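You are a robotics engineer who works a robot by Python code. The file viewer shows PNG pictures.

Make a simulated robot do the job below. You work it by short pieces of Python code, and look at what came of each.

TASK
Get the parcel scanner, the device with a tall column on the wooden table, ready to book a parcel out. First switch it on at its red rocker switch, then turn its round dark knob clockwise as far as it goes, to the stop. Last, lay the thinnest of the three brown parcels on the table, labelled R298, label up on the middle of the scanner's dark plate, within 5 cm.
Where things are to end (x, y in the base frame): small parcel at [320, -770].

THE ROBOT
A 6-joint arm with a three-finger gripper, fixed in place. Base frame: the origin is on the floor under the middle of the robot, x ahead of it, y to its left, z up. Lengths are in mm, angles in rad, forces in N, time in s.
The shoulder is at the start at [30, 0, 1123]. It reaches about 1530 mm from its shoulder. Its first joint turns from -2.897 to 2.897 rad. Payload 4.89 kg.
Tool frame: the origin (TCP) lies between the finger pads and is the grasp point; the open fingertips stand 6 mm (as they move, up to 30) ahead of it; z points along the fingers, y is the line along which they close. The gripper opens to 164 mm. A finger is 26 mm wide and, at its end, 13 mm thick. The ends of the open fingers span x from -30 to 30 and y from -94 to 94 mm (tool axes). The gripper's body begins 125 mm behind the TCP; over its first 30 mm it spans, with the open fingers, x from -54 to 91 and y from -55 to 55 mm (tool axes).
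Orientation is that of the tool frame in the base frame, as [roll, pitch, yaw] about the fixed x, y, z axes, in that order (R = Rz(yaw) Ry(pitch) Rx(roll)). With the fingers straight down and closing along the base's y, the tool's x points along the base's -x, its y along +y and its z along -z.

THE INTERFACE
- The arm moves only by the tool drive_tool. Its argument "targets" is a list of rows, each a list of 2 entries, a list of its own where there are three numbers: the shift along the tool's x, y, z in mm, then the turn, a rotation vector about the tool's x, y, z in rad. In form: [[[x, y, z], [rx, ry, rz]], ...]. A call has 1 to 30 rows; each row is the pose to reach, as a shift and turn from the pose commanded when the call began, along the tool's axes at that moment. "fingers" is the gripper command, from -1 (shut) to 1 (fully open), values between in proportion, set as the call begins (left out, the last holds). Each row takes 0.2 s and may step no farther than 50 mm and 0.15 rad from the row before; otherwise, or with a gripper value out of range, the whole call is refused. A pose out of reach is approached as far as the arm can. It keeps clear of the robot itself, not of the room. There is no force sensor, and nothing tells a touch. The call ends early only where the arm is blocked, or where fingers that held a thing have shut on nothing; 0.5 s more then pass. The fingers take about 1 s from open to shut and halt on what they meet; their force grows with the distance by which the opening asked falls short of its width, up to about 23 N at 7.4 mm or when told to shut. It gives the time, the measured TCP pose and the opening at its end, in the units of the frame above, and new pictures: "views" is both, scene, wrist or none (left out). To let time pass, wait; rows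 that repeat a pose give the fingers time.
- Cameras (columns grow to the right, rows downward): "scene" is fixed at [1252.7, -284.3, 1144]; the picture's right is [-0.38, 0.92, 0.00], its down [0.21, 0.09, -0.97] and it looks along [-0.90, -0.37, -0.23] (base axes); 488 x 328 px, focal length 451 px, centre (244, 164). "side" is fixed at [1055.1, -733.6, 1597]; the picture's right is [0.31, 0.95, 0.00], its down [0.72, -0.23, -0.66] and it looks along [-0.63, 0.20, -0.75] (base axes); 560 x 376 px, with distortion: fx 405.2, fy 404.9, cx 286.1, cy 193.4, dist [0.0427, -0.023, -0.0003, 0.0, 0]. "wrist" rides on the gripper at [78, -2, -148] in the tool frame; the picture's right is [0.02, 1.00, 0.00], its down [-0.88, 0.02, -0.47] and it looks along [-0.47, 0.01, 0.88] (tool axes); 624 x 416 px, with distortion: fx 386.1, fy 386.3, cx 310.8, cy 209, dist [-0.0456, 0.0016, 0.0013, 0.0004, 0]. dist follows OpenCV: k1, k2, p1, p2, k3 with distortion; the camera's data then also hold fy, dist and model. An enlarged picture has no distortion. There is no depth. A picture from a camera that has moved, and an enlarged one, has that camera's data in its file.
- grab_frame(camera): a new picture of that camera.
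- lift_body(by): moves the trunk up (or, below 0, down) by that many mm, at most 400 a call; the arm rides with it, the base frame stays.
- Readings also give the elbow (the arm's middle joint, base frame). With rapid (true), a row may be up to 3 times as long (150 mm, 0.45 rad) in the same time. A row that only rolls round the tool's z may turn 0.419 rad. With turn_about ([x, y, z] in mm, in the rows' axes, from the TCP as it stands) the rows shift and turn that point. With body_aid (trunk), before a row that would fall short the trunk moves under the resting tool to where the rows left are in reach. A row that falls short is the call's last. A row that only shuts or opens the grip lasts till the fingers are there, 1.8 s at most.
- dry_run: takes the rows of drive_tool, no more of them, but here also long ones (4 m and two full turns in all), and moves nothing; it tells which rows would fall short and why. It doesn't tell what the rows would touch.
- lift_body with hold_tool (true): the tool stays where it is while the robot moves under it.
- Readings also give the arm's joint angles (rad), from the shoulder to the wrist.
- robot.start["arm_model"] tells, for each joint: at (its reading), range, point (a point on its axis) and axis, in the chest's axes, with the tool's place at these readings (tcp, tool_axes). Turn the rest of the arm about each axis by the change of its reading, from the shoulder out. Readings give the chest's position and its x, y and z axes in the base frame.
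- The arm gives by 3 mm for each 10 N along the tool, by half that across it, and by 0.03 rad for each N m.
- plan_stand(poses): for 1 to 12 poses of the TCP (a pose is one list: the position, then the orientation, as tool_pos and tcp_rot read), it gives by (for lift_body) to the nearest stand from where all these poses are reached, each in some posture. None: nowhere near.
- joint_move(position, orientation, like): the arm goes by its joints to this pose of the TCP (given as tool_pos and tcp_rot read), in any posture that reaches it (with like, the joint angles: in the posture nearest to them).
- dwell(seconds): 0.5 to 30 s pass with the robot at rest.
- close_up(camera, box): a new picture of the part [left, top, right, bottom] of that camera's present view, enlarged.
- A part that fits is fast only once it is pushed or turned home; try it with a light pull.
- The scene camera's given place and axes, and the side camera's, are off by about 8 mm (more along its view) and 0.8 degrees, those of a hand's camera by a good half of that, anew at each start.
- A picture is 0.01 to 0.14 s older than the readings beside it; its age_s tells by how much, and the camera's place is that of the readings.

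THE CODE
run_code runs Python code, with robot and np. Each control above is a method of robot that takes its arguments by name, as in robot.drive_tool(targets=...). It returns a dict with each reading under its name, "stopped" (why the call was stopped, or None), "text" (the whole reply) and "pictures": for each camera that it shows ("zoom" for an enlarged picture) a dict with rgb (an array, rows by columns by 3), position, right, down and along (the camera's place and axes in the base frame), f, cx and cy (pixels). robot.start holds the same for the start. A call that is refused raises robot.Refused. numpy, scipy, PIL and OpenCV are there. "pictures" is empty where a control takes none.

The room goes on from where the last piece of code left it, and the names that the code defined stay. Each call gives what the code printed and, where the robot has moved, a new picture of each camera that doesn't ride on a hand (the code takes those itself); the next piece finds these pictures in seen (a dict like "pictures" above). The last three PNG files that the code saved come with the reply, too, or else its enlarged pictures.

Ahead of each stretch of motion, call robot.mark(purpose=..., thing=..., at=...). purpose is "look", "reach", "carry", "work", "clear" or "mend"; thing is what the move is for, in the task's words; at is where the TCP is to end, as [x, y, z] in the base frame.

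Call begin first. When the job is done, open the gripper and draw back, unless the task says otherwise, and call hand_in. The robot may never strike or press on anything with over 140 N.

Request:
begin()

```text
The code runs in /workdir/runs/start0.
time: 0.0
tool_pos: [644.4, -338.1, 1127.6]
tcp_rot: [-3.141, 0.0, -3.141]
opening: 163.5
joint angles: [0.503, 0.22, 0.0, 2.101, 0.0, 1.571, -0.501]
elbow: [141.3, -63.1, 1701.4]
trunk travel left (down, up): [-170.0, 220.0]
chest position: [-0.6, 0.4, 1123.1]
chest axes: [[1.0, -0.0004, 0.0], [0.0004, 1.0, 0.0], [0.0, 0.0, 1.0]]
at 0 s; pictures: scene, side
```

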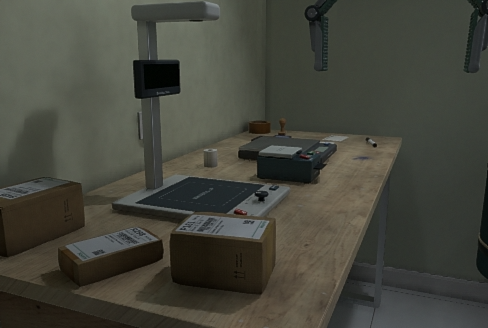

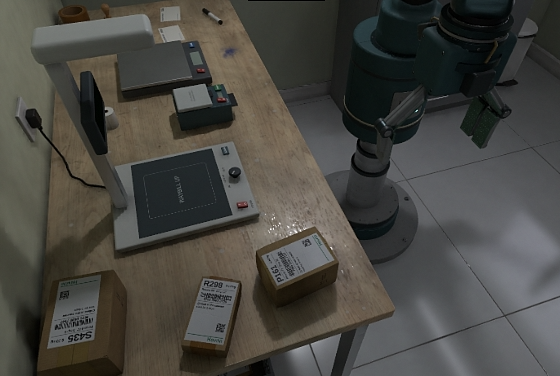

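```python
from PIL import Image
print(robot.start.keys())
print(robot.start['text'])
print(robot.start['arm_model'])
for k,v in robot.start['pictures'].items():
    print(k, {a:b for a,b in v.items() if a!='rgb'})
z1=robot.close_up(camera='side',box=[190,130,280,220])
z2=robot.close_up(camera='scene',box=[215,165,305,225])
z3=robot.close_up(camera='side',box=[160,260,280,370])
for z in (z1,z2,z3):
    print({a:(b if a!='rgb' else b.shape) for a,b in z['pictures']['zoom'].items()})
```

```text
dict_keys(['stopped', 'text', 'time', 'tool_pos', 'tcp_rot', 'opening', 'joint angles', 'elbow', 'trunk travel left (down, up)', 'chest position', 'chest axes', 'pictures', 'arm_model'])
time: 0.0
tool_pos: [644.4, -338.1, 1127.6]
tcp_rot: [-3.141, 0.0, -3.141]
opening: 163.5
joint angles: [0.503, 0.22, 0.0, 2.101, 0.0, 1.571, -0.501]
elbow: [141.3, -63.1, 1701.4]
trunk travel left (down, up): [-170.0, 220.0]
chest position: [-0.6, 0.4, 1123.1]
chest axes: [[1.0, -0.0004, 0.0], [0.0004, 1.0, 0.0], [0.0, 0.0, 1.0]]
{'at': [0.50196, 0.21991, 0.0, 2.1012, 0.0, 1.5708, -0.50161], 'range': [[-2.86234, 2.86234], [-0.90757, 1.46608], [0.0, 0.0], [0.48869, 2.9147], [-2.86234, 2.86234], [-2.00713, 2.00713], [-3.00197, 3.00197]], 'point': [[30.0, 0.0, -178.0], [30.0, 0.0, 0.0], [64.0, -18.7, 173.6], [143.4, -62.3, 578.5], [557.2, -289.4, 301.7], [644.8, -337.5, 301.7], [644.8, -337.5, 236.7]], 'axis': [[0.0, 0.0, -1.0], [0.0, 0.0, 0.0], [0.0, 0.0, 0.0], [0.0, 0.0, 0.0], [0.8766, -0.4812, 0.0], [0.4812, 0.8766, -0.0001], [0.0, -0.0001, -1.0]], 'slides': [False, False, False, False, False, False, False], 'tcp': [644.8, -337.5, 4.7], 'tool_axes': [[-1.0, 0.0005, 0.0], [0.0004, 1.0, -0.0001], [0.0, -0.0001, -1.0]]}
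scene {'position': array([1252.7, -284.3, 1144. ]), 'right': array([-0.3815,  0.9244,  0.    ]), 'down': array([ 0.2143,  0.0884, -0.9728]), 'along': array([-0.8992, -0.3711, -0.2318]), 'f': 450.6, 'cx': 244.0, 'cy': 164.0, 'age_s': 0.086}
wrist {'position': array([ 567.3, -338.3, 1274.8]), 'right': array([-2.150e-02,  9.998e-01,  5.000e-04]), 'down': array([0.8813, 0.0187, 0.4721]), 'along': array([ 0.472 ,  0.0106, -0.8815]), 'f': 386.1, 'cx': 310.8, 'cy': 209.0, 'fy': 386.3, 'dist': array([-0.0456,  0.0016,  0.0013,  0.0004,  0.    ]), 'model': 'radial', 'age_s': 0.041}
side {'position': array([1055.1, -733.6, 1597. ]), 'right': array([0.3088, 0.9511, 0.    ]), 'down': array([ 0.7164, -0.2326, -0.6578]), 'along': array([-0.6256,  0.2031, -0.7532]), 'f': 405.2, 'cx': 286.1, 'cy': 193.4, 'fy': 404.9, 'dist': array([ 0.0427, -0.023 , -0.0003,  0.    ,  0.    ]), 'model': 'radial', 'age_s': 0.081}
{'position': array([1055.1, -733.6, 1597. ]), 'right': array([0.3088, 0.9511, 0.    ]), 'down': array([ 0.7164, -0.2326, -0.6578]), 'along': array([-0.6256,  0.2031, -0.7532]), 'f': 1689.5, 'cx': 492.5, 'cy': 264.2, 'age_s': 0.081, 'rgb': (375, 560, 3)}
{'position': array([1252.7, -284.3, 1144. ]), 'right': array([-0.3815,  0.9244,  0.    ]), 'down': array([ 0.2143,  0.0884, -0.9728]), 'along': array([-0.8992, -0.3711, -0.2318]), 'f': 2443.2, 'cx': 157.2, 'cy': -4.1, 'age_s': 0.086, 'rgb': (328, 488, 3)}
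{'position': array([1055.1, -733.6, 1597. ]), 'right': array([0.3088, 0.9511, 0.    ]), 'down': array([ 0.7164, -0.2326, -0.6578]), 'along': array([-0.6256,  0.2031, -0.7532]), 'f': 1392.8, 'cx': 506.0, 'cy': -228.1, 'age_s': 0.081, 'rgb': (375, 560, 3)}
at 0 s; pictures: 002_zoom.png, 003_zoom.png, 004_zoom.png
```

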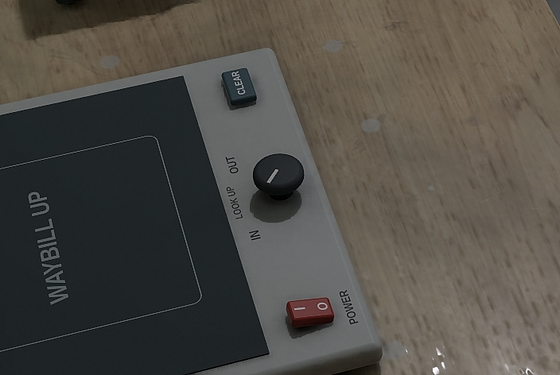

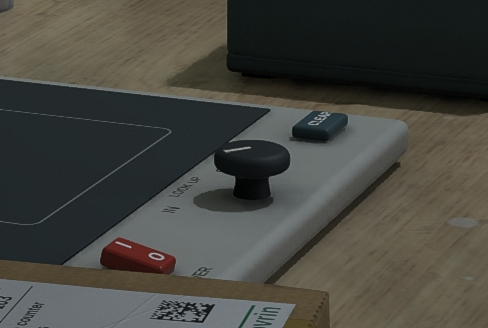

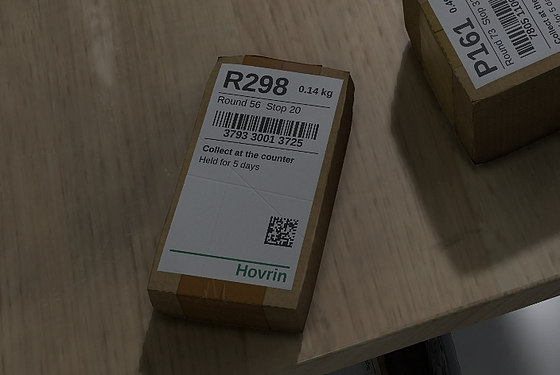

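```python
import cv2
from scipy.spatial.transform import Rotation as Rot
def ray(c,u,v):
    fx=c['f']; fy=c.get('fy',fx)
    if 'dist' in c and c['dist'] is not None:
        K=np.array([[fx,0,c['cx']],[0,fy,c['cy']],[0,0,1.]])
        p=cv2.undistortPoints(np.array([[[u,v]]],float),K,np.array(c['dist'],float))[0,0]
    else: p=[(u-c['cx'])/fx,(v-c['cy'])/fy]
    d=p[0]*np.array(c['right'])+p[1]*np.array(c['down'])+np.array(c['along'])
    return np.array(c['position'],float), d/np.linalg.norm(d)
def tri(*rs):
    A=np.zeros((3,3));b=np.zeros(3)
    for o,d in rs:
        M=np.eye(3)-np.outer(d,d);A+=M;b+=M@o
    p=np.linalg.solve(A,b)
    return p,[round(float(np.linalg.norm(np.cross(p-o,d))),1) for o,d in rs]
def onz(c,u,v,z):
    o,d=ray(c,u,v); return o+d*(z-o[2])/d[2]
def proj(c,P):
    q=np.array(P,float)-c['position']; x=q@c['right']/(q@c['along']); y=q@c['down']/(q@c['along'])
    if 'dist' in c:
        k1,k2,p1,p2,k3=c['dist']; r2=x*x+y*y; k=1+k1*r2+k2*r2**2+k3*r2**3
        x,y=x*k+2*p1*x*y+p2*(r2+2*x*x), y*k+p1*(r2+2*y*y)+2*p2*x*y
    return np.array([c['cx']+c['f']*x, c['cy']+c.get('fy',c['f'])*y])
def save(c,name,s=2,g=0.7):
    a=(255*(c['rgb']/255.)**g).astype(np.uint8)
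    im=Image.fromarray(a).resize((int(a.shape[1]*s),int(a.shape[0]*s)),Image.BICUBIC); im.save(name)
def zoom(cam,box,name=None,s=2,g=0.7):
    c=robot.close_up(camera=cam,box=box)['pictures']['zoom']
    if name: save(c,name,s,g)
    return c
def U(u,v,s=2): return ((u+.5)/s-.5,(v+.5)/s-.5)
P0=robot.start['pictures']
save(P0['wrist'],'w0.png'); save(P0['scene'],'sc0.png'); save(P0['side'],'si0.png')
```

```text
at 0 s; pictures: w0.png, sc0.png, si0.png
```

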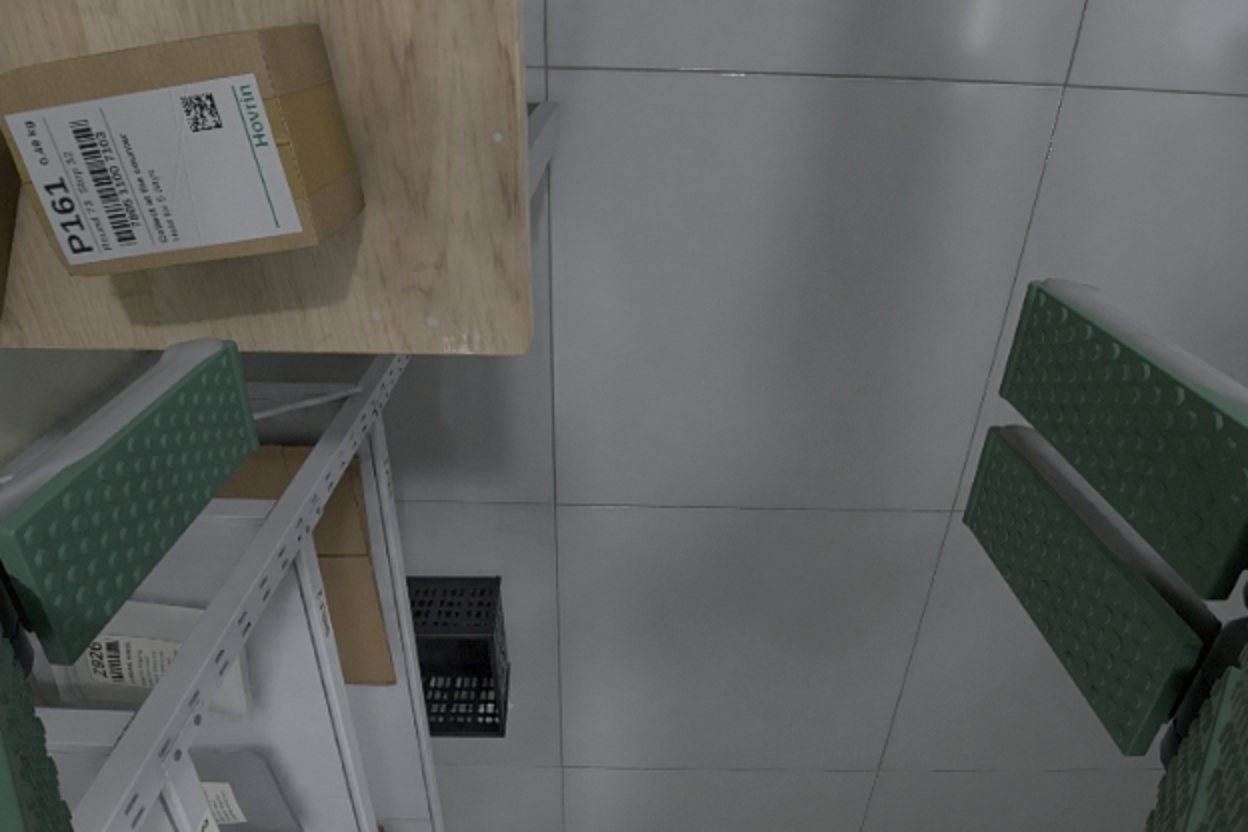

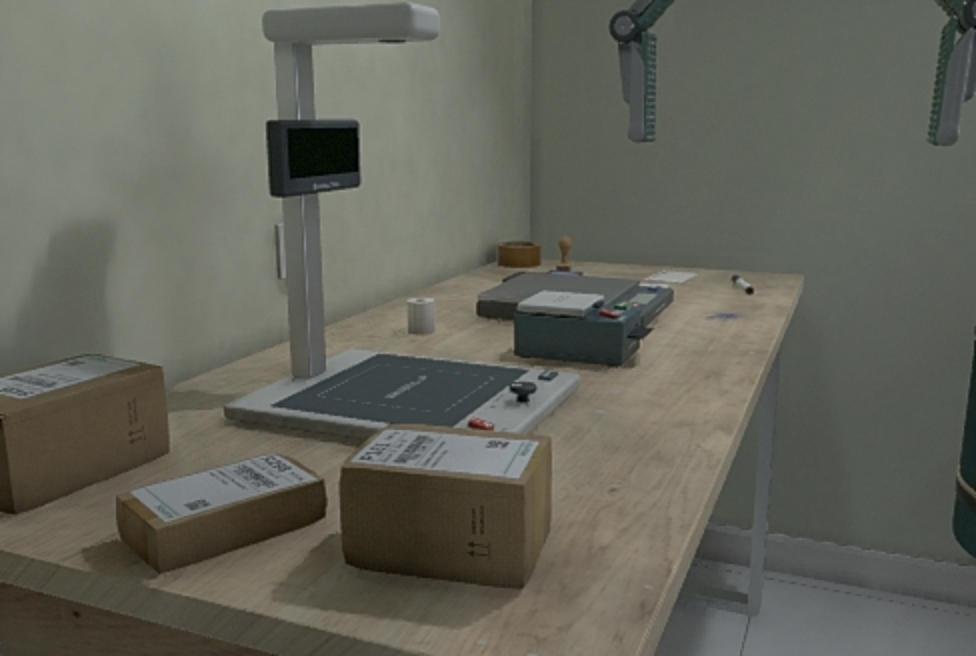

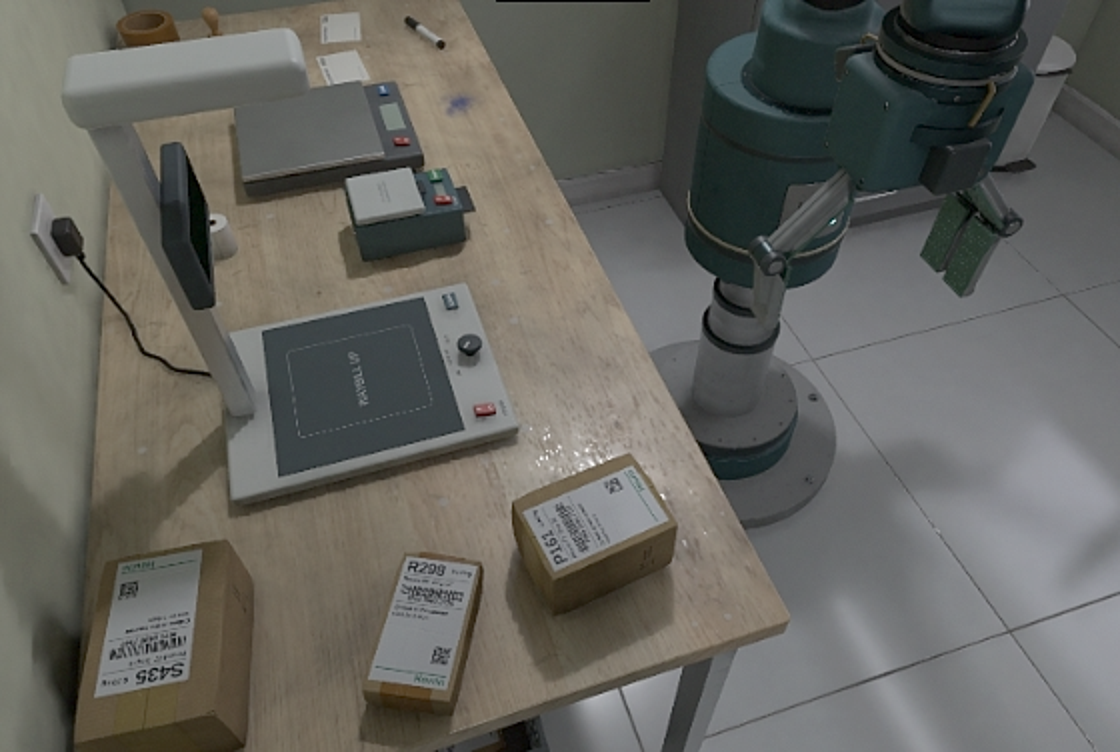

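```python
A1=zoom('side',[195,135,285,220],'a1.png')
B1=zoom('scene',[220,172,300,226],'b1.png')
B2=zoom('scene',[100,150,300,240],'b2.png')
```

```text
at 0 s; pictures: a1.png, b1.png, b2.png
```

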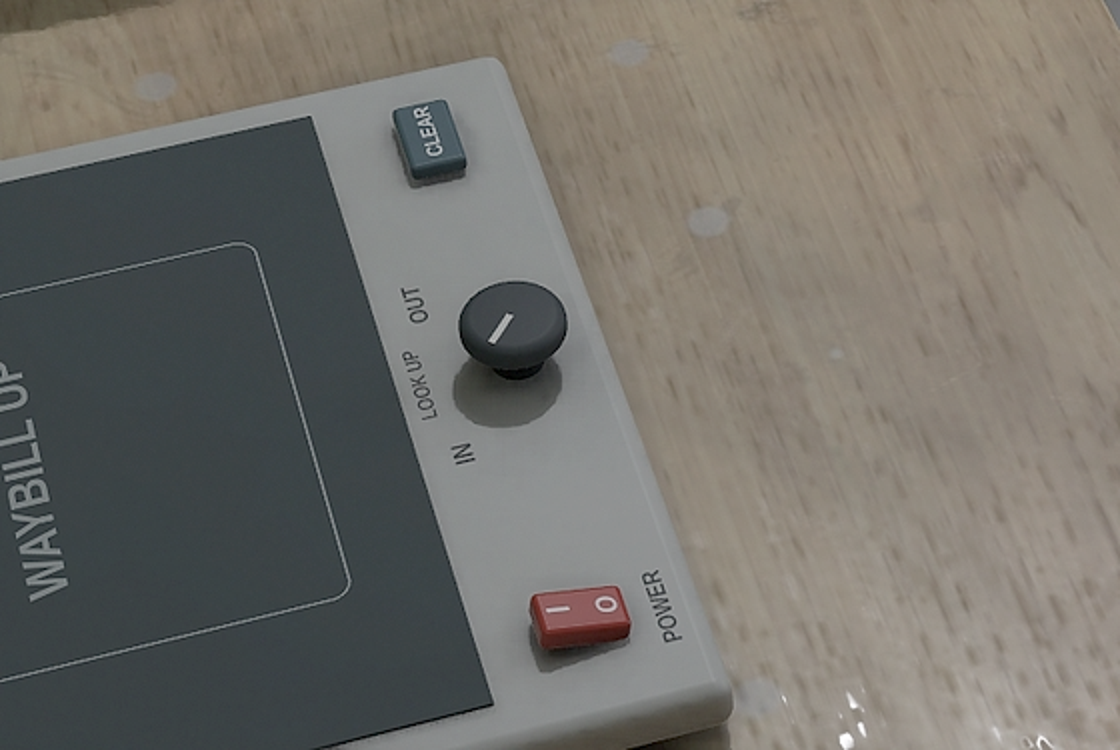

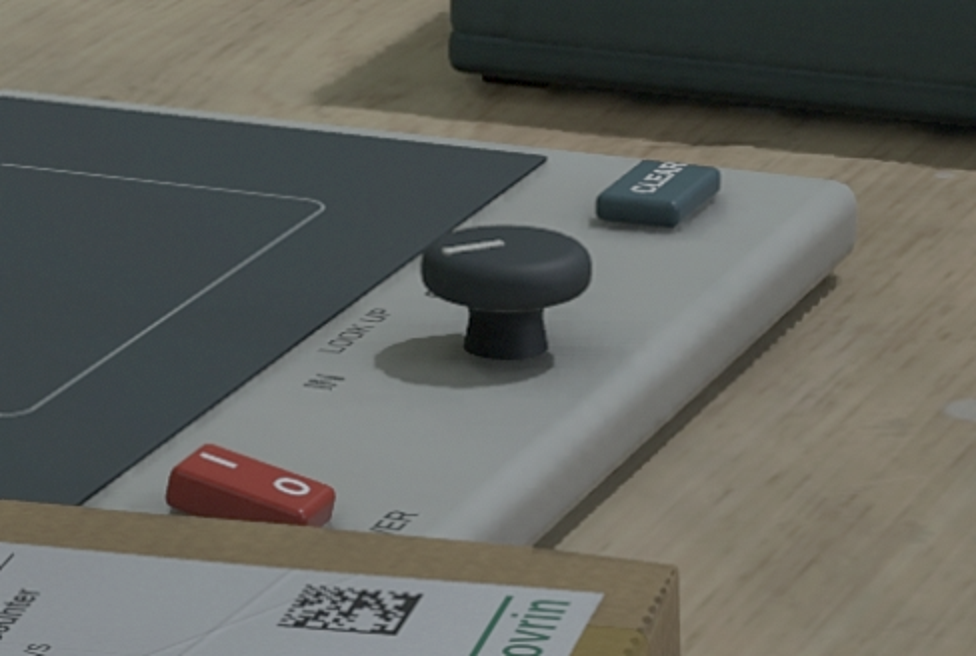

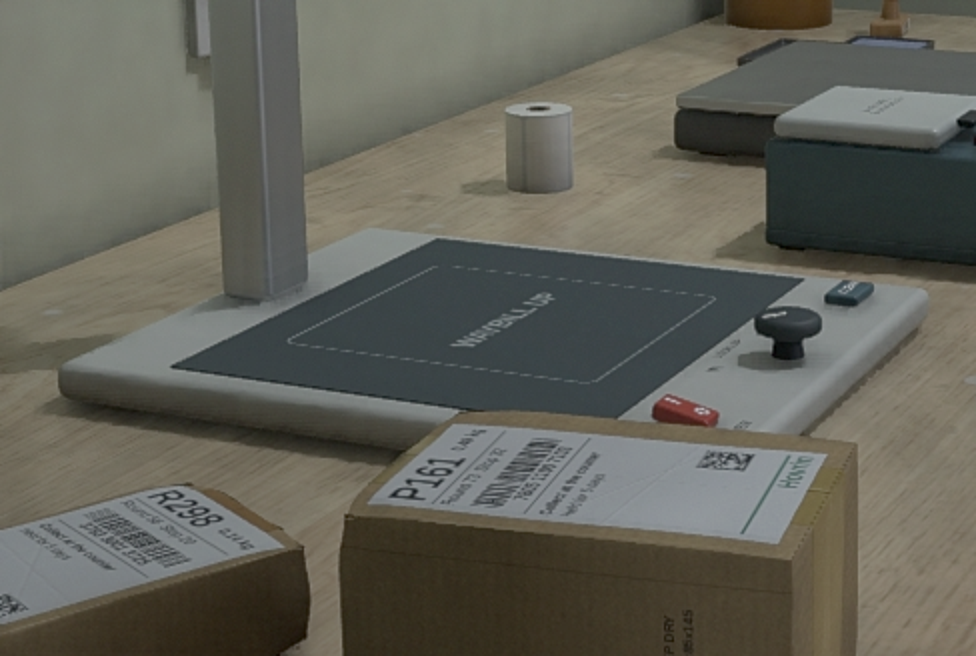

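```python
A2=zoom('side',[100,135,270,255],'a2.png')
A3=zoom('side',[165,268,265,365],'a3.png')
B3=zoom('scene',[50,215,170,295],'b3.png')
```

```text
at 0 s; pictures: a2.png, a3.png, b3.png
```

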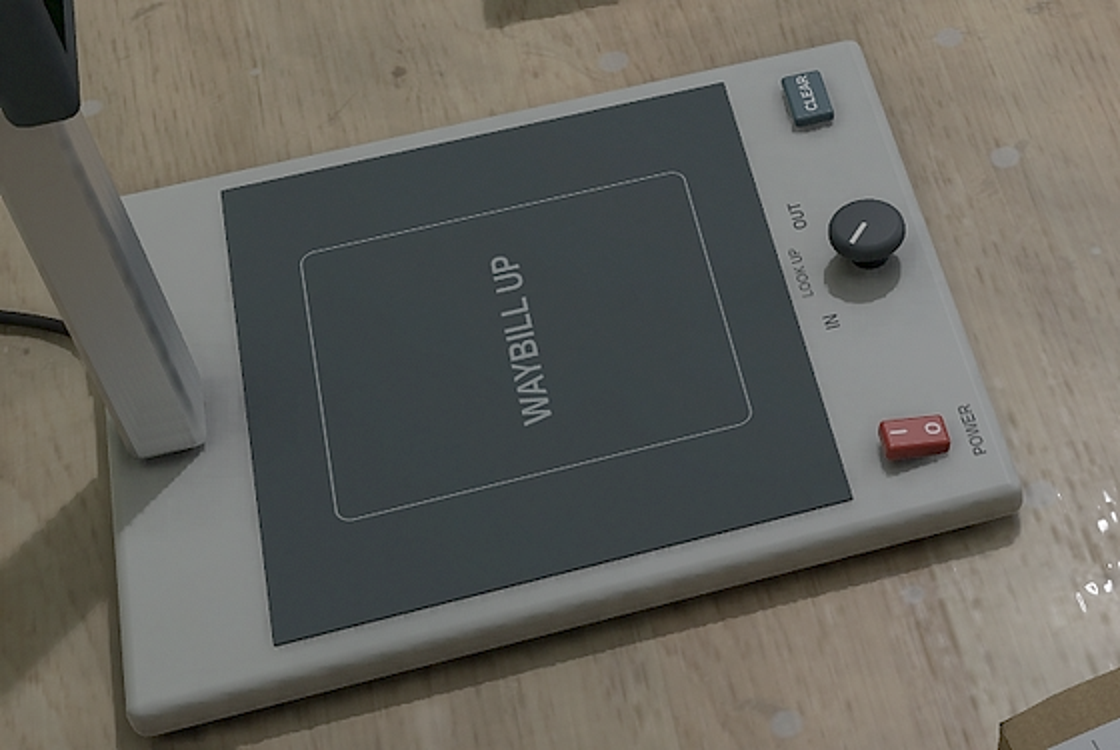

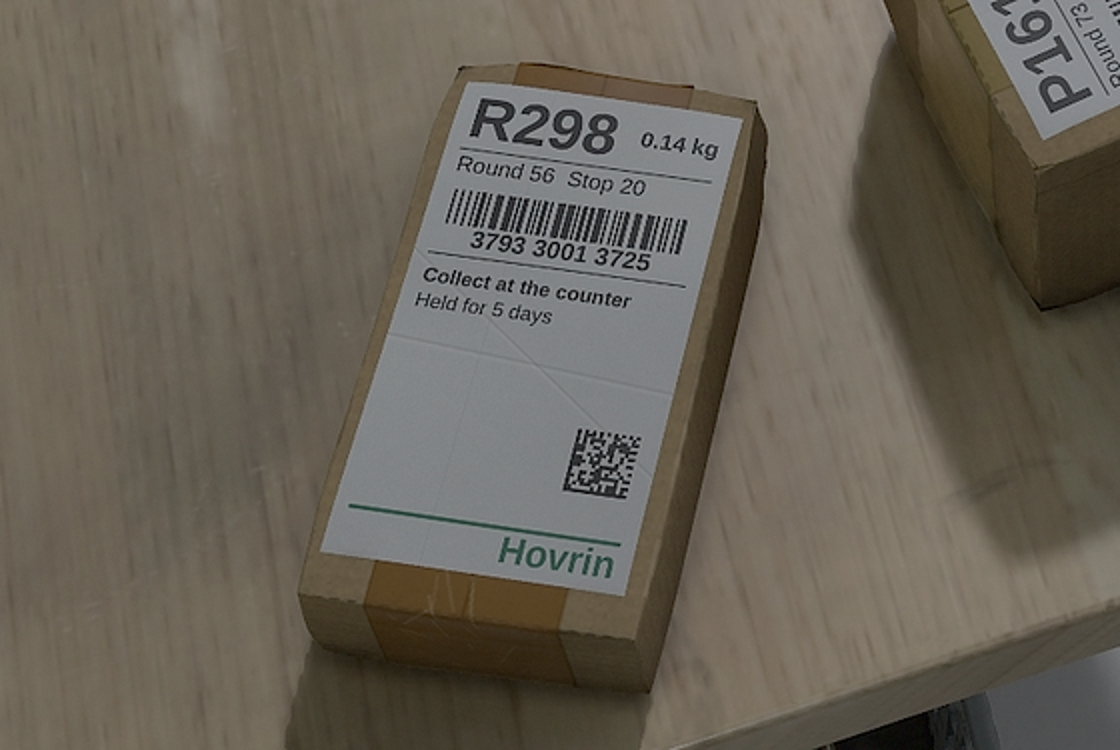

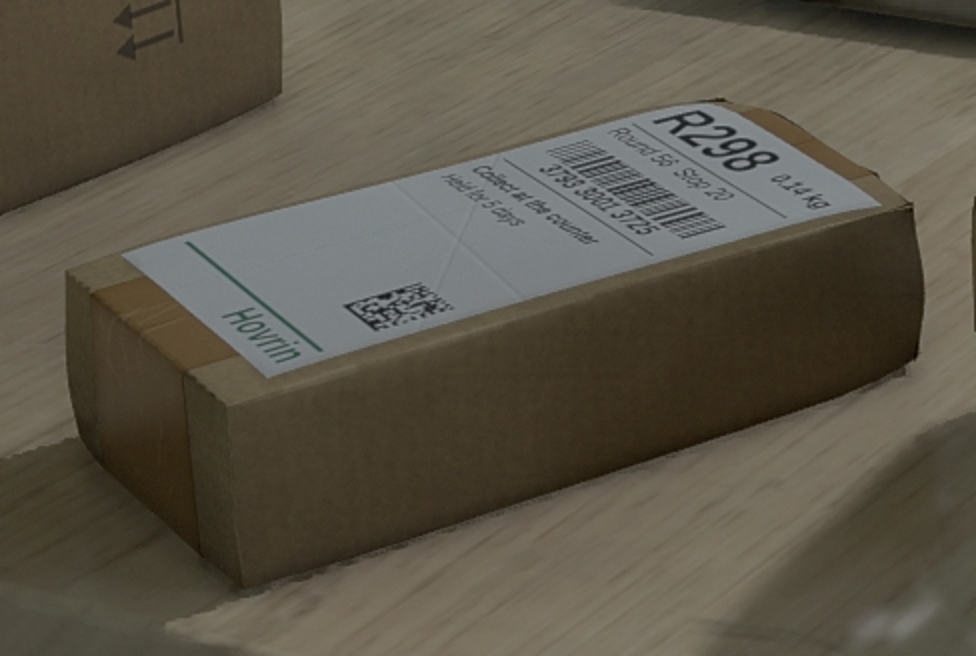

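```python
A4=zoom('side',[245,220,350,315],'a4.png')
B4=zoom('scene',[160,205,290,300],'b4.png')
W4=zoom('wrist',[0,0,280,187],'w4.png')
```

```text
at 0 s; pictures: a4.png, b4.png, w4.png
```

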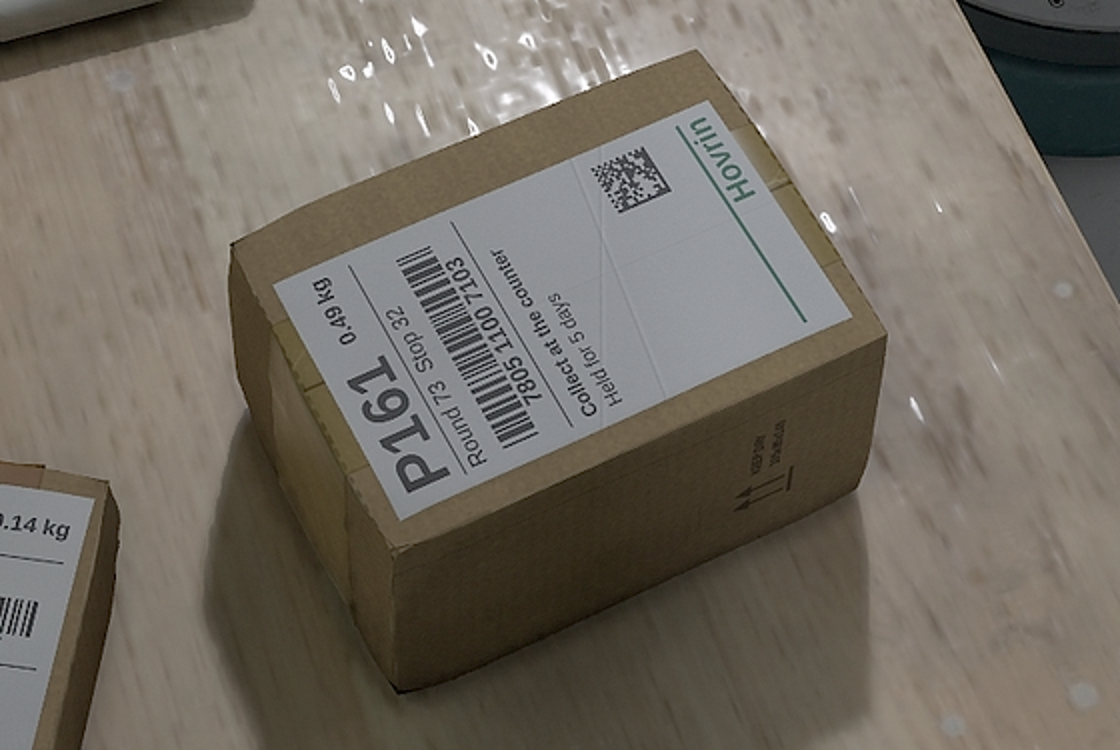

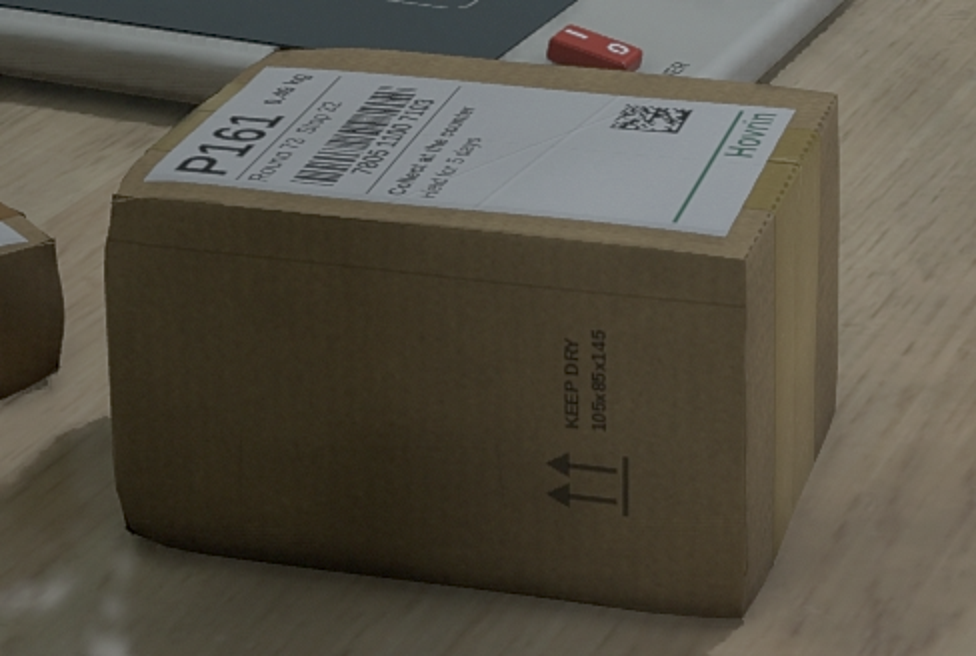

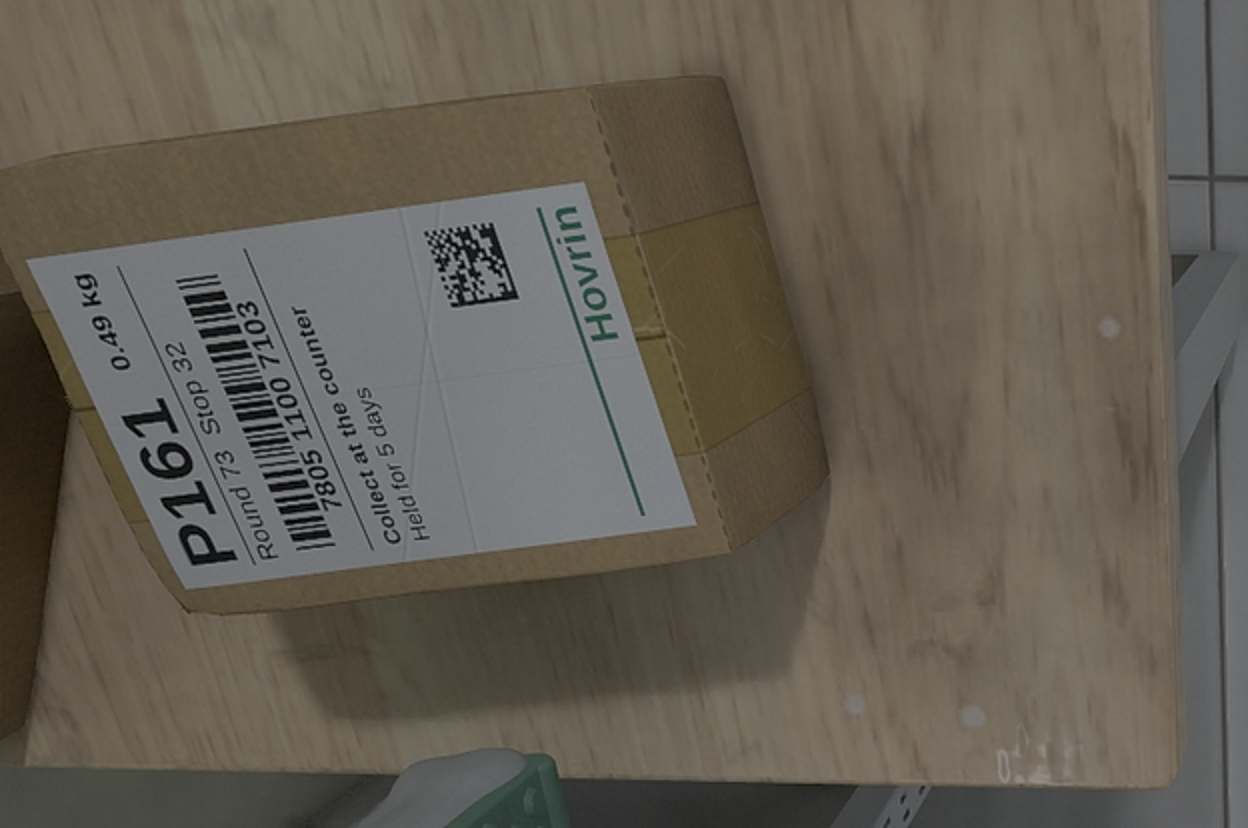

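```python
obs={
 'pl_a':[('side',A4,273,284),('scene',B4,262,68),('wrist',W4,26,259)],
 'pl_b':[('side',A4,709,100),('scene',B4,795,109),('wrist',W4,584,182)],
 'pl_c':[('side',A4,852,317),('scene',B4,726,237),('wrist',W4,696,525)],
 'pl_d':[('side',A4,400,520),('scene',B4,144,180),('wrist',W4,186,589)],
 'p_bot':[('side',A4,858,487),('scene',B4,742,617),('wrist',W4,829,474)],
 'spot1':[('side',A4,1064,290),('wrist',W4,1109,327)],
 'spot2':[('side',A4,1083,695),('wrist',W4,973,716)],
 'spot3':[('side',A4,952,723),('wrist',W4,855,705)],
 'spot4':[('side',A1,708,221),('scene',B1,972,410)],
 'rl_a':[('side',A3,467,82),('scene',B3,712,102)],
 'rl_b':[('side',A3,742,119),('scene',B3,881,205)],
 'rl_c':[('side',A3,625,596),('scene',B3,269,378)],
 'rl_d':[('side',A3,320,551),('scene',B3,122,254)],
 'r_a':[('side',A3,459,68),('scene',B3,722,99)],
 'r_b':[('side',A3,757,101),('scene',B3,912,205)],
 'r_c':[('side',A3,636,640),('scene',B3,229,406)],
 'r_d':[('side',A3,299,594),('scene',B3,66,271)],
 'r_cbot':[('side',A3,650,692),('scene',B3,243,588)],
 'plate_a':[('side',A1,312,116),('scene',B1,547,156)],
 'plate_b':[('side',A2,221,191),('scene',B2,436,238)],
 'plate_c':[('side',A2,274,645),('scene',B2,171,367)],
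 'I':[('side',A1,558,609),('scene',B1,219,461)],
 'O':[('side',A1,606,604),('scene',B1,292,486)],
 'kn_in':[('side',A1,510,315),('scene',B1,503,242)],
 'kn_out':[('side',A1,491,343),('scene',B1,444,250)],
 'IN':[('side',A1,463,453),('scene',B1,324,382)],
}
for k,v in obs.items():
    p,e=tri(*[ray(c,*U(u,w)) for _,c,u,w in v]); print(k,p.round(1),e)
A5=zoom('side',[20,0,220,170],'a5.png')
B5=zoom('scene',[100,0,260,110],'b5.png')
B6=zoom('scene',[290,0,488,100],'b6.png')
```

```text
pl_a [ 612.6 -642.6  882.7] [3.5, 1.9, 2.3]
pl_b [ 592.9 -512.5  883.6] [3.7, 1.4, 3.0]
pl_c [ 668.4 -501.5  882.9] [4.2, 1.8, 3.3]
pl_d [ 688.1 -631.   883.2] [3.8, 2.0, 2.6]
p_bot [ 674.7 -494.4  798.8] [4.9, 2.5, 3.5]
spot1 [ 633.  -412.4  802.1] [3.7, 3.7]
spot2 [ 748.5 -460.8  802.8] [3.6, 3.6]
spot3 [ 745.5 -496.9  803.2] [3.7, 3.7]
spot4 [ 240.3 -556.3  791.9] [0.7, 0.7]
rl_a [ 595.9 -768.8  834.9] [1.9, 1.9]
rl_b [ 629.7 -701.   834. ] [2.4, 2.4]
rl_c [ 748.6 -758.8  836.6] [4.1, 4.1]
rl_d [ 715.  -826.9  836.9] [4.0, 4.0]
r_a [ 590.1 -770.2  833.3] [2.0, 2.0]
r_b [ 625.3 -695.9  833.2] [2.6, 2.6]
r_c [ 759.5 -758.6  835.8] [4.1, 4.1]
r_d [ 723.5 -833.6  835.5] [4.1, 4.1]
r_cbot [ 758.7 -759.5  797.8] [4.6, 4.6]
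plate_a [ 177.8 -669.5  815.4] [1.0, 1.0]
plate_b [ 182.3 -892.   817.3] [0.3, 0.3]
plate_c [ 436.  -890.7  818. ] [1.7, 1.7]
I [ 412.  -645.3  825.2] [0.3, 0.3]
O [ 411.8 -631.6  822.3] [0.2, 0.2]
kn_in [ 305.6 -632.4  836.4] [0.7, 0.7]
kn_out [ 315.6 -640.6  836.8] [0.6, 0.6]
IN [ 336.4 -656.3  815. ] [0.0, 0.0]
at 0 s; pictures: a5.png, b5.png, b6.png
```

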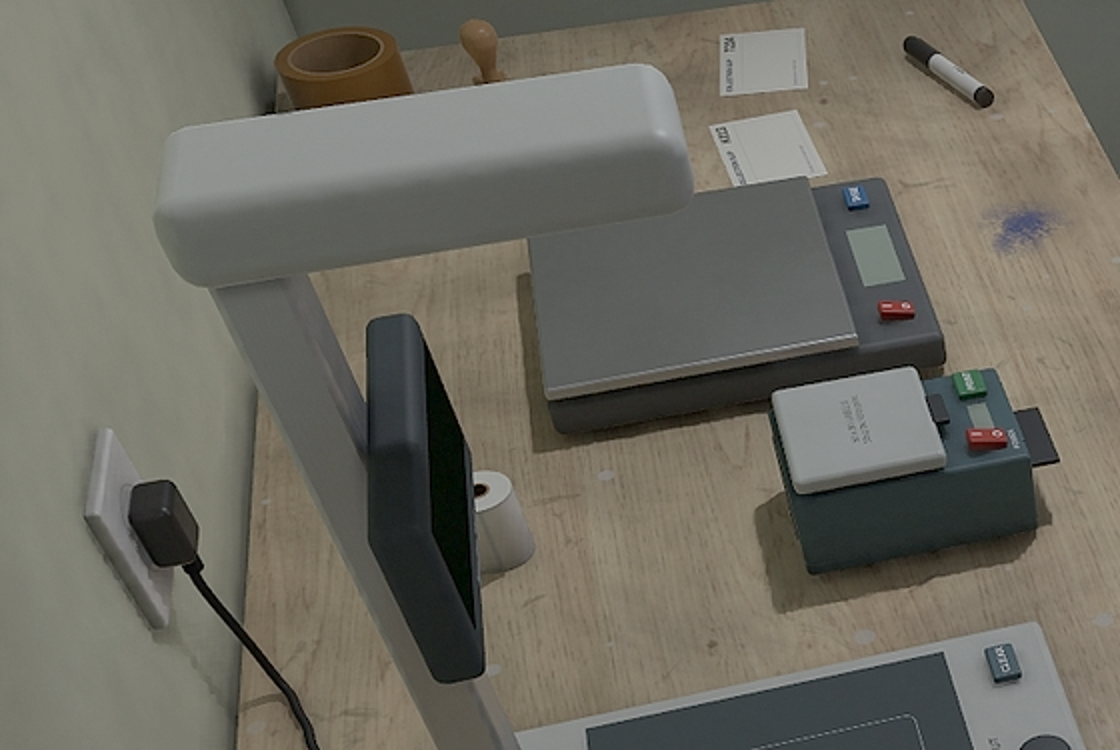

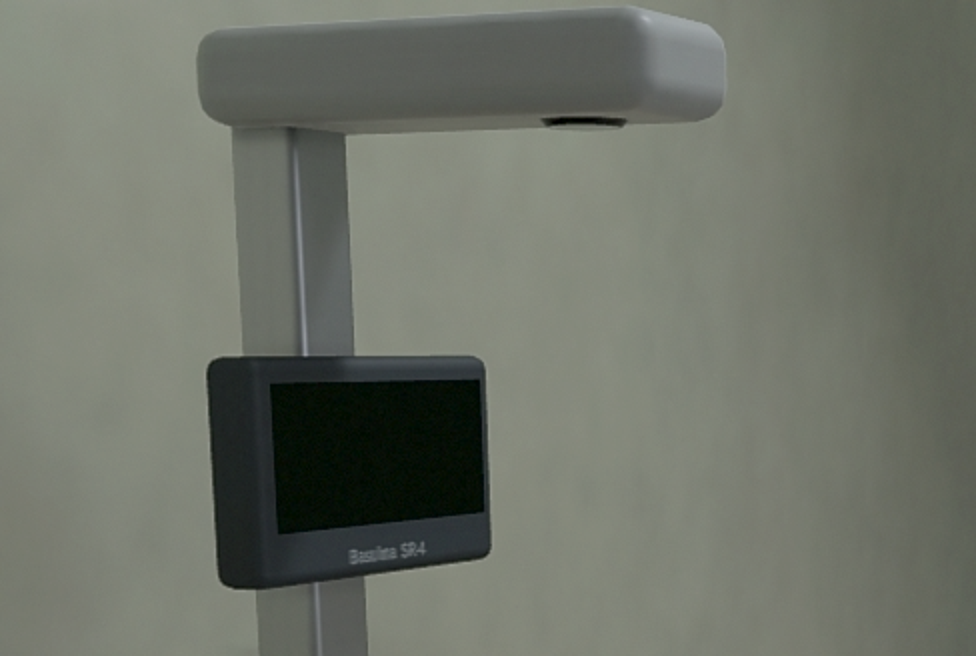

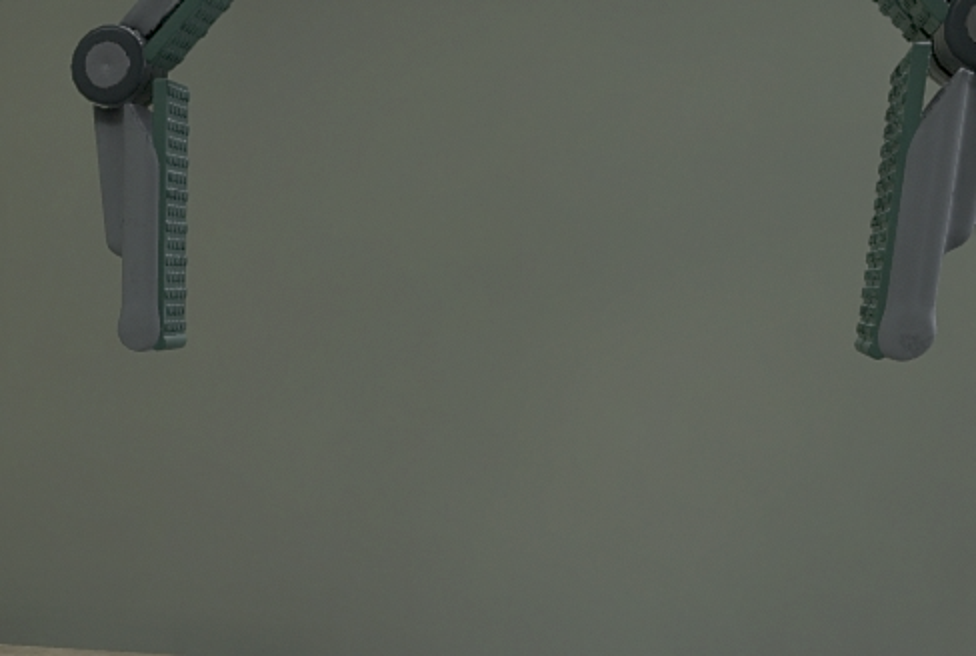

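```python
def onx(c,u,v,x):
    o,d=ray(c,u,v); return o+d*(x-o[0])/d[0]
print('head front bottom +x', tri(ray(A5,*U(685,208)),ray(B5,*U(645,119))))
print('head front top +x', tri(ray(A5,*U(665,135)),ray(B5,*U(645,15))))
print('head front top -x', tri(ray(A5,*U(655,68)),ray(B5,*U(718,30))))
print('head back bottom +x', tri(ray(A5,*U(190,283)),ray(B5,*U(208,120))))
print('disp top +x', tri(ray(A5,*U(412,535)),ray(B5,*U(258,360))))
print('disp top -x', tri(ray(A5,*U(412,318)),ray(B5,*U(482,358))))
print('disp bot +x', tri(ray(A5,*U(480,675)),ray(B5,*U(265,586))))
print('lens',onx(B5,*U(585,122),308))
A6=zoom('side',[350,0,560,170],'a6.png')
A7=zoom('side',[355,90,520,175],'a7.png')
```

```text
head front bottom +x (array([ 339.57664211, -750.46038628, 1220.87405896]), [1.0, 1.0])
head front top +x (array([ 343.80471291, -749.19249925, 1255.0600668 ]), [2.8, 2.8])
head front top -x (array([ 286.5704412 , -747.60111227, 1255.44168035]), [2.9, 2.9])
head back bottom +x (array([ 347.61882767, -934.28698577, 1225.68180771]), [0.3, 0.3])
disp top +x (array([ 398.38389643, -884.4894145 , 1134.69196154]), [3.1, 3.1])
disp top -x (array([ 235.77592244, -883.58798375, 1134.86780363]), [1.8, 1.8])
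disp bot +x (array([ 395.90680068, -885.56312019, 1052.73490252]), [0.5, 0.5])
lens [ 308.         -791.13120198 1223.75556324]
at 0 s; pictures: a6.png, a7.png
```

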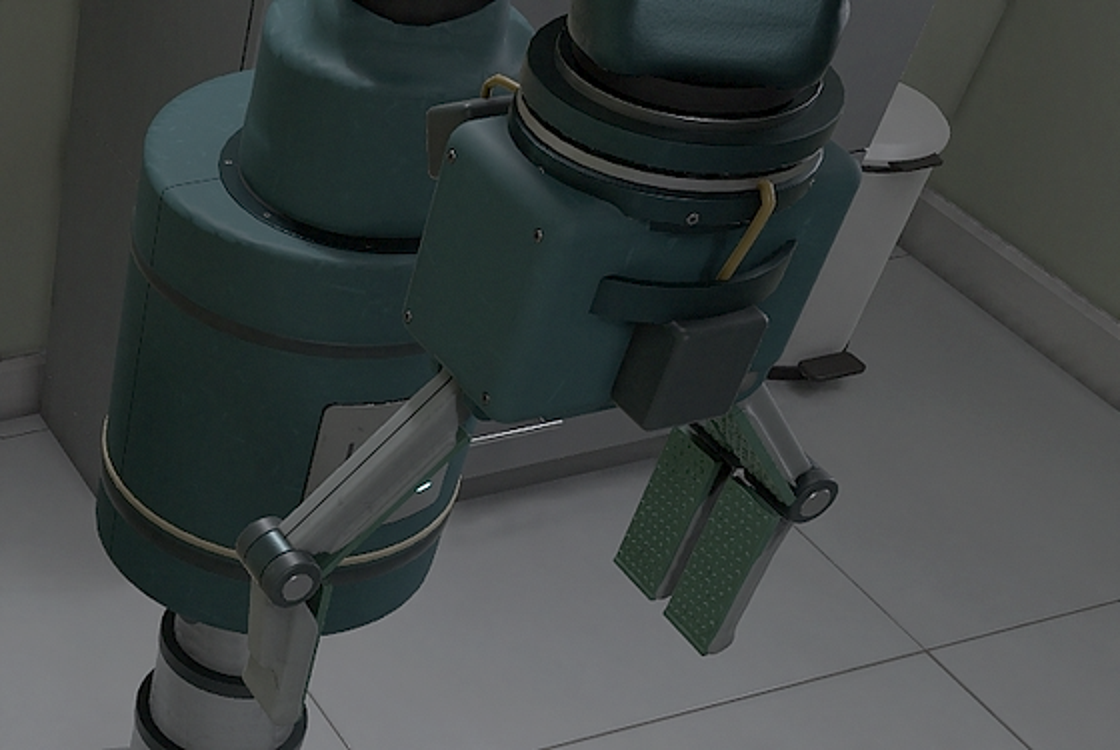

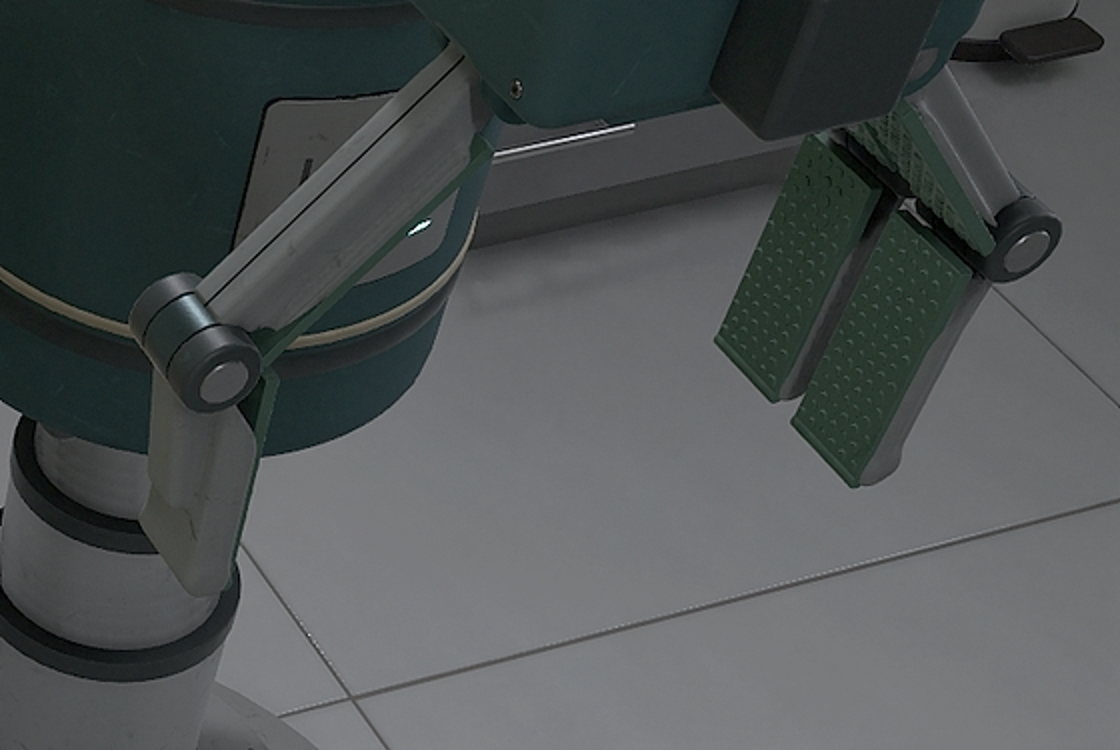

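```python
from scipy.spatial.transform import Slerp
def RM(rpy): return Rot.from_euler('xyz',rpy).as_matrix()
def Rtool(az_deg,lean_deg=0):
    # tool x toward azimuth az; lean: wrist leans toward that azimuth
    a=np.radians(az_deg); l=np.radians(lean_deg)
    h=np.array([np.cos(a),np.sin(a),0]); up=np.array([0,0,1.])
    z=-(up*np.cos(l)+h*np.sin(l)); x=h*np.cos(l)-up*np.sin(l); y=np.cross(z,x)
    return np.column_stack([x,y,z])
cmd={'p':np.array(robot.start['tool_pos'],float),'R':RM(robot.start['tcp_rot'])}
def bez(ctrl,n=400):
    t=np.linspace(0,1,n)[:,None]; P=[np.array(c,float)[None,:]*np.ones_like(t) for c in ctrl]
    while len(P)>1: P=[(1-t)*a+t*b for a,b in zip(P[:-1],P[1:])]
    return P[0]
def plan(ctrl,R1=None,step=42,rstep=0.13,r0=0.0,r1=1.0,nmin=2):
    pts=bez([cmd['p']]+list(ctrl)); s=np.r_[0,np.cumsum(np.linalg.norm(np.diff(pts,axis=0),axis=1))]
    R1=cmd['R'] if R1 is None else R1
    sl=Slerp([0,1],Rot.from_matrix([cmd['R'],R1]))
    for n in range(nmin,31):
        t=np.arange(n+1)/n; a=0.3
        u=np.where(t<a,t*t/(2*a),np.where(t>1-a,(1-a)-(1-t)**2/(2*a),t-a/2))/(1-a)
        ps=np.array([np.interp(u*s[-1],s,pts[:,i]) for i in range(3)]).T
        w=np.clip((u-r0)/(r1-r0),0,1); Rs=sl(w)
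        if np.linalg.norm(np.diff(ps,axis=0),axis=1).max()<=step and (Rs[:-1].inv()*Rs[1:]).magnitude().max()<=rstep: break
    else: raise Exception('too long')
    return [(ps[i],Rs[i].as_matrix()) for i in range(1,n+1)]
def rows(poses):
    return [[(cmd['R'].T@(p-cmd['p'])).tolist(),Rot.from_matrix(cmd['R'].T@R).as_rotvec().tolist()] for p,R in poses]
def go(poses,opening=None,**kw):
    global last
    if opening is not None: kw['fingers']=float(np.clip(opening/82.-1,-1,1))
    last=robot.drive_tool(targets=rows(poses),**kw)
    cmd['p'],cmd['R']=np.array(poses[-1][0]),poses[-1][1]
    print(last['text']); print('stopped:',last['stopped'],'err',(np.array(last['tool_pos'])-cmd['p']).round(1),Rot.from_matrix(RM(last['tcp_rot'])@cmd['R'].T).as_rotvec().round(3))
    return last
def pose(p,R): return list(map(float,p))+Rot.from_matrix(R).as_euler('xyz').tolist()
print(robot.plan_stand(poses=[pose([412,-610,850],Rtool(180)),pose([304,-631,850],Rtool(180)),pose([304,-631,850],Rtool(65)),pose([675,-765,833],Rtool(154.8,20)),pose([320,-770,850],Rtool(90,20))])['text'])
H=np.array([412,-610,890.])
ps=plan([[440,-580,1010],H],Rtool(180))
print(len(ps)); d=robot.dry_run(targets=rows(ps)); print(d['text'])
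```

```text
by: 0.0
15
every row is in reach
at 0 s; pictures: scene, side
```

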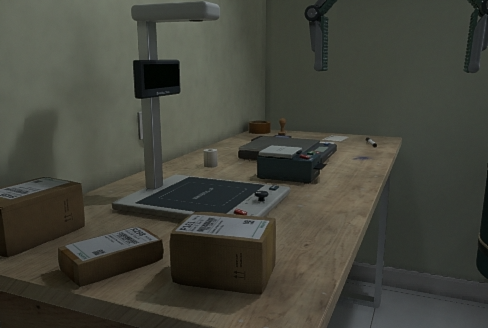

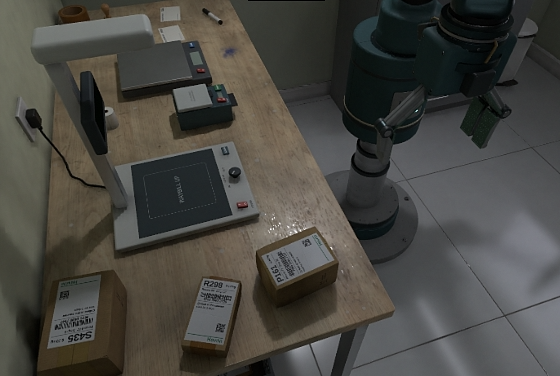

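```python
robot.mark(purpose='reach',thing='red rocker switch',at=H.tolist())
r=go(ps,opening=60,views='wrist')
W1=r['pictures']['wrist']; save(W1,'w1.png')
A8=zoom('side',[200,140,300,220],'a8.png')
B8=zoom('scene',[210,165,300,225],'b8.png')
```

```text
time: 3.4
tool_pos: [413.0, -609.5, 889.3]
tcp_rot: [3.139, 0.0, -3.138]
opening: 59.6
joint angles: [1.011, 0.536, 0.0, 2.524, 0.002, 1.573, -1.012]
elbow: [190.2, -255.8, 1634.0]
joints allow a turn about the tool's z of: [4.014, -1.92]
trunk travel left (down, up): [-170.0, 220.0]
chest position: [-0.6, 0.3, 1123.1]
chest axes: [[1.0, 0.0, 0.0], [0.0, 1.0, 0.0001], [0.0, -0.0001, 1.0]]
stopped: None err [ 1.   0.5 -0.7] [0.003 0.    0.004]
at 3 s; pictures: scene, side, w1.png, a8.png, b8.png
```

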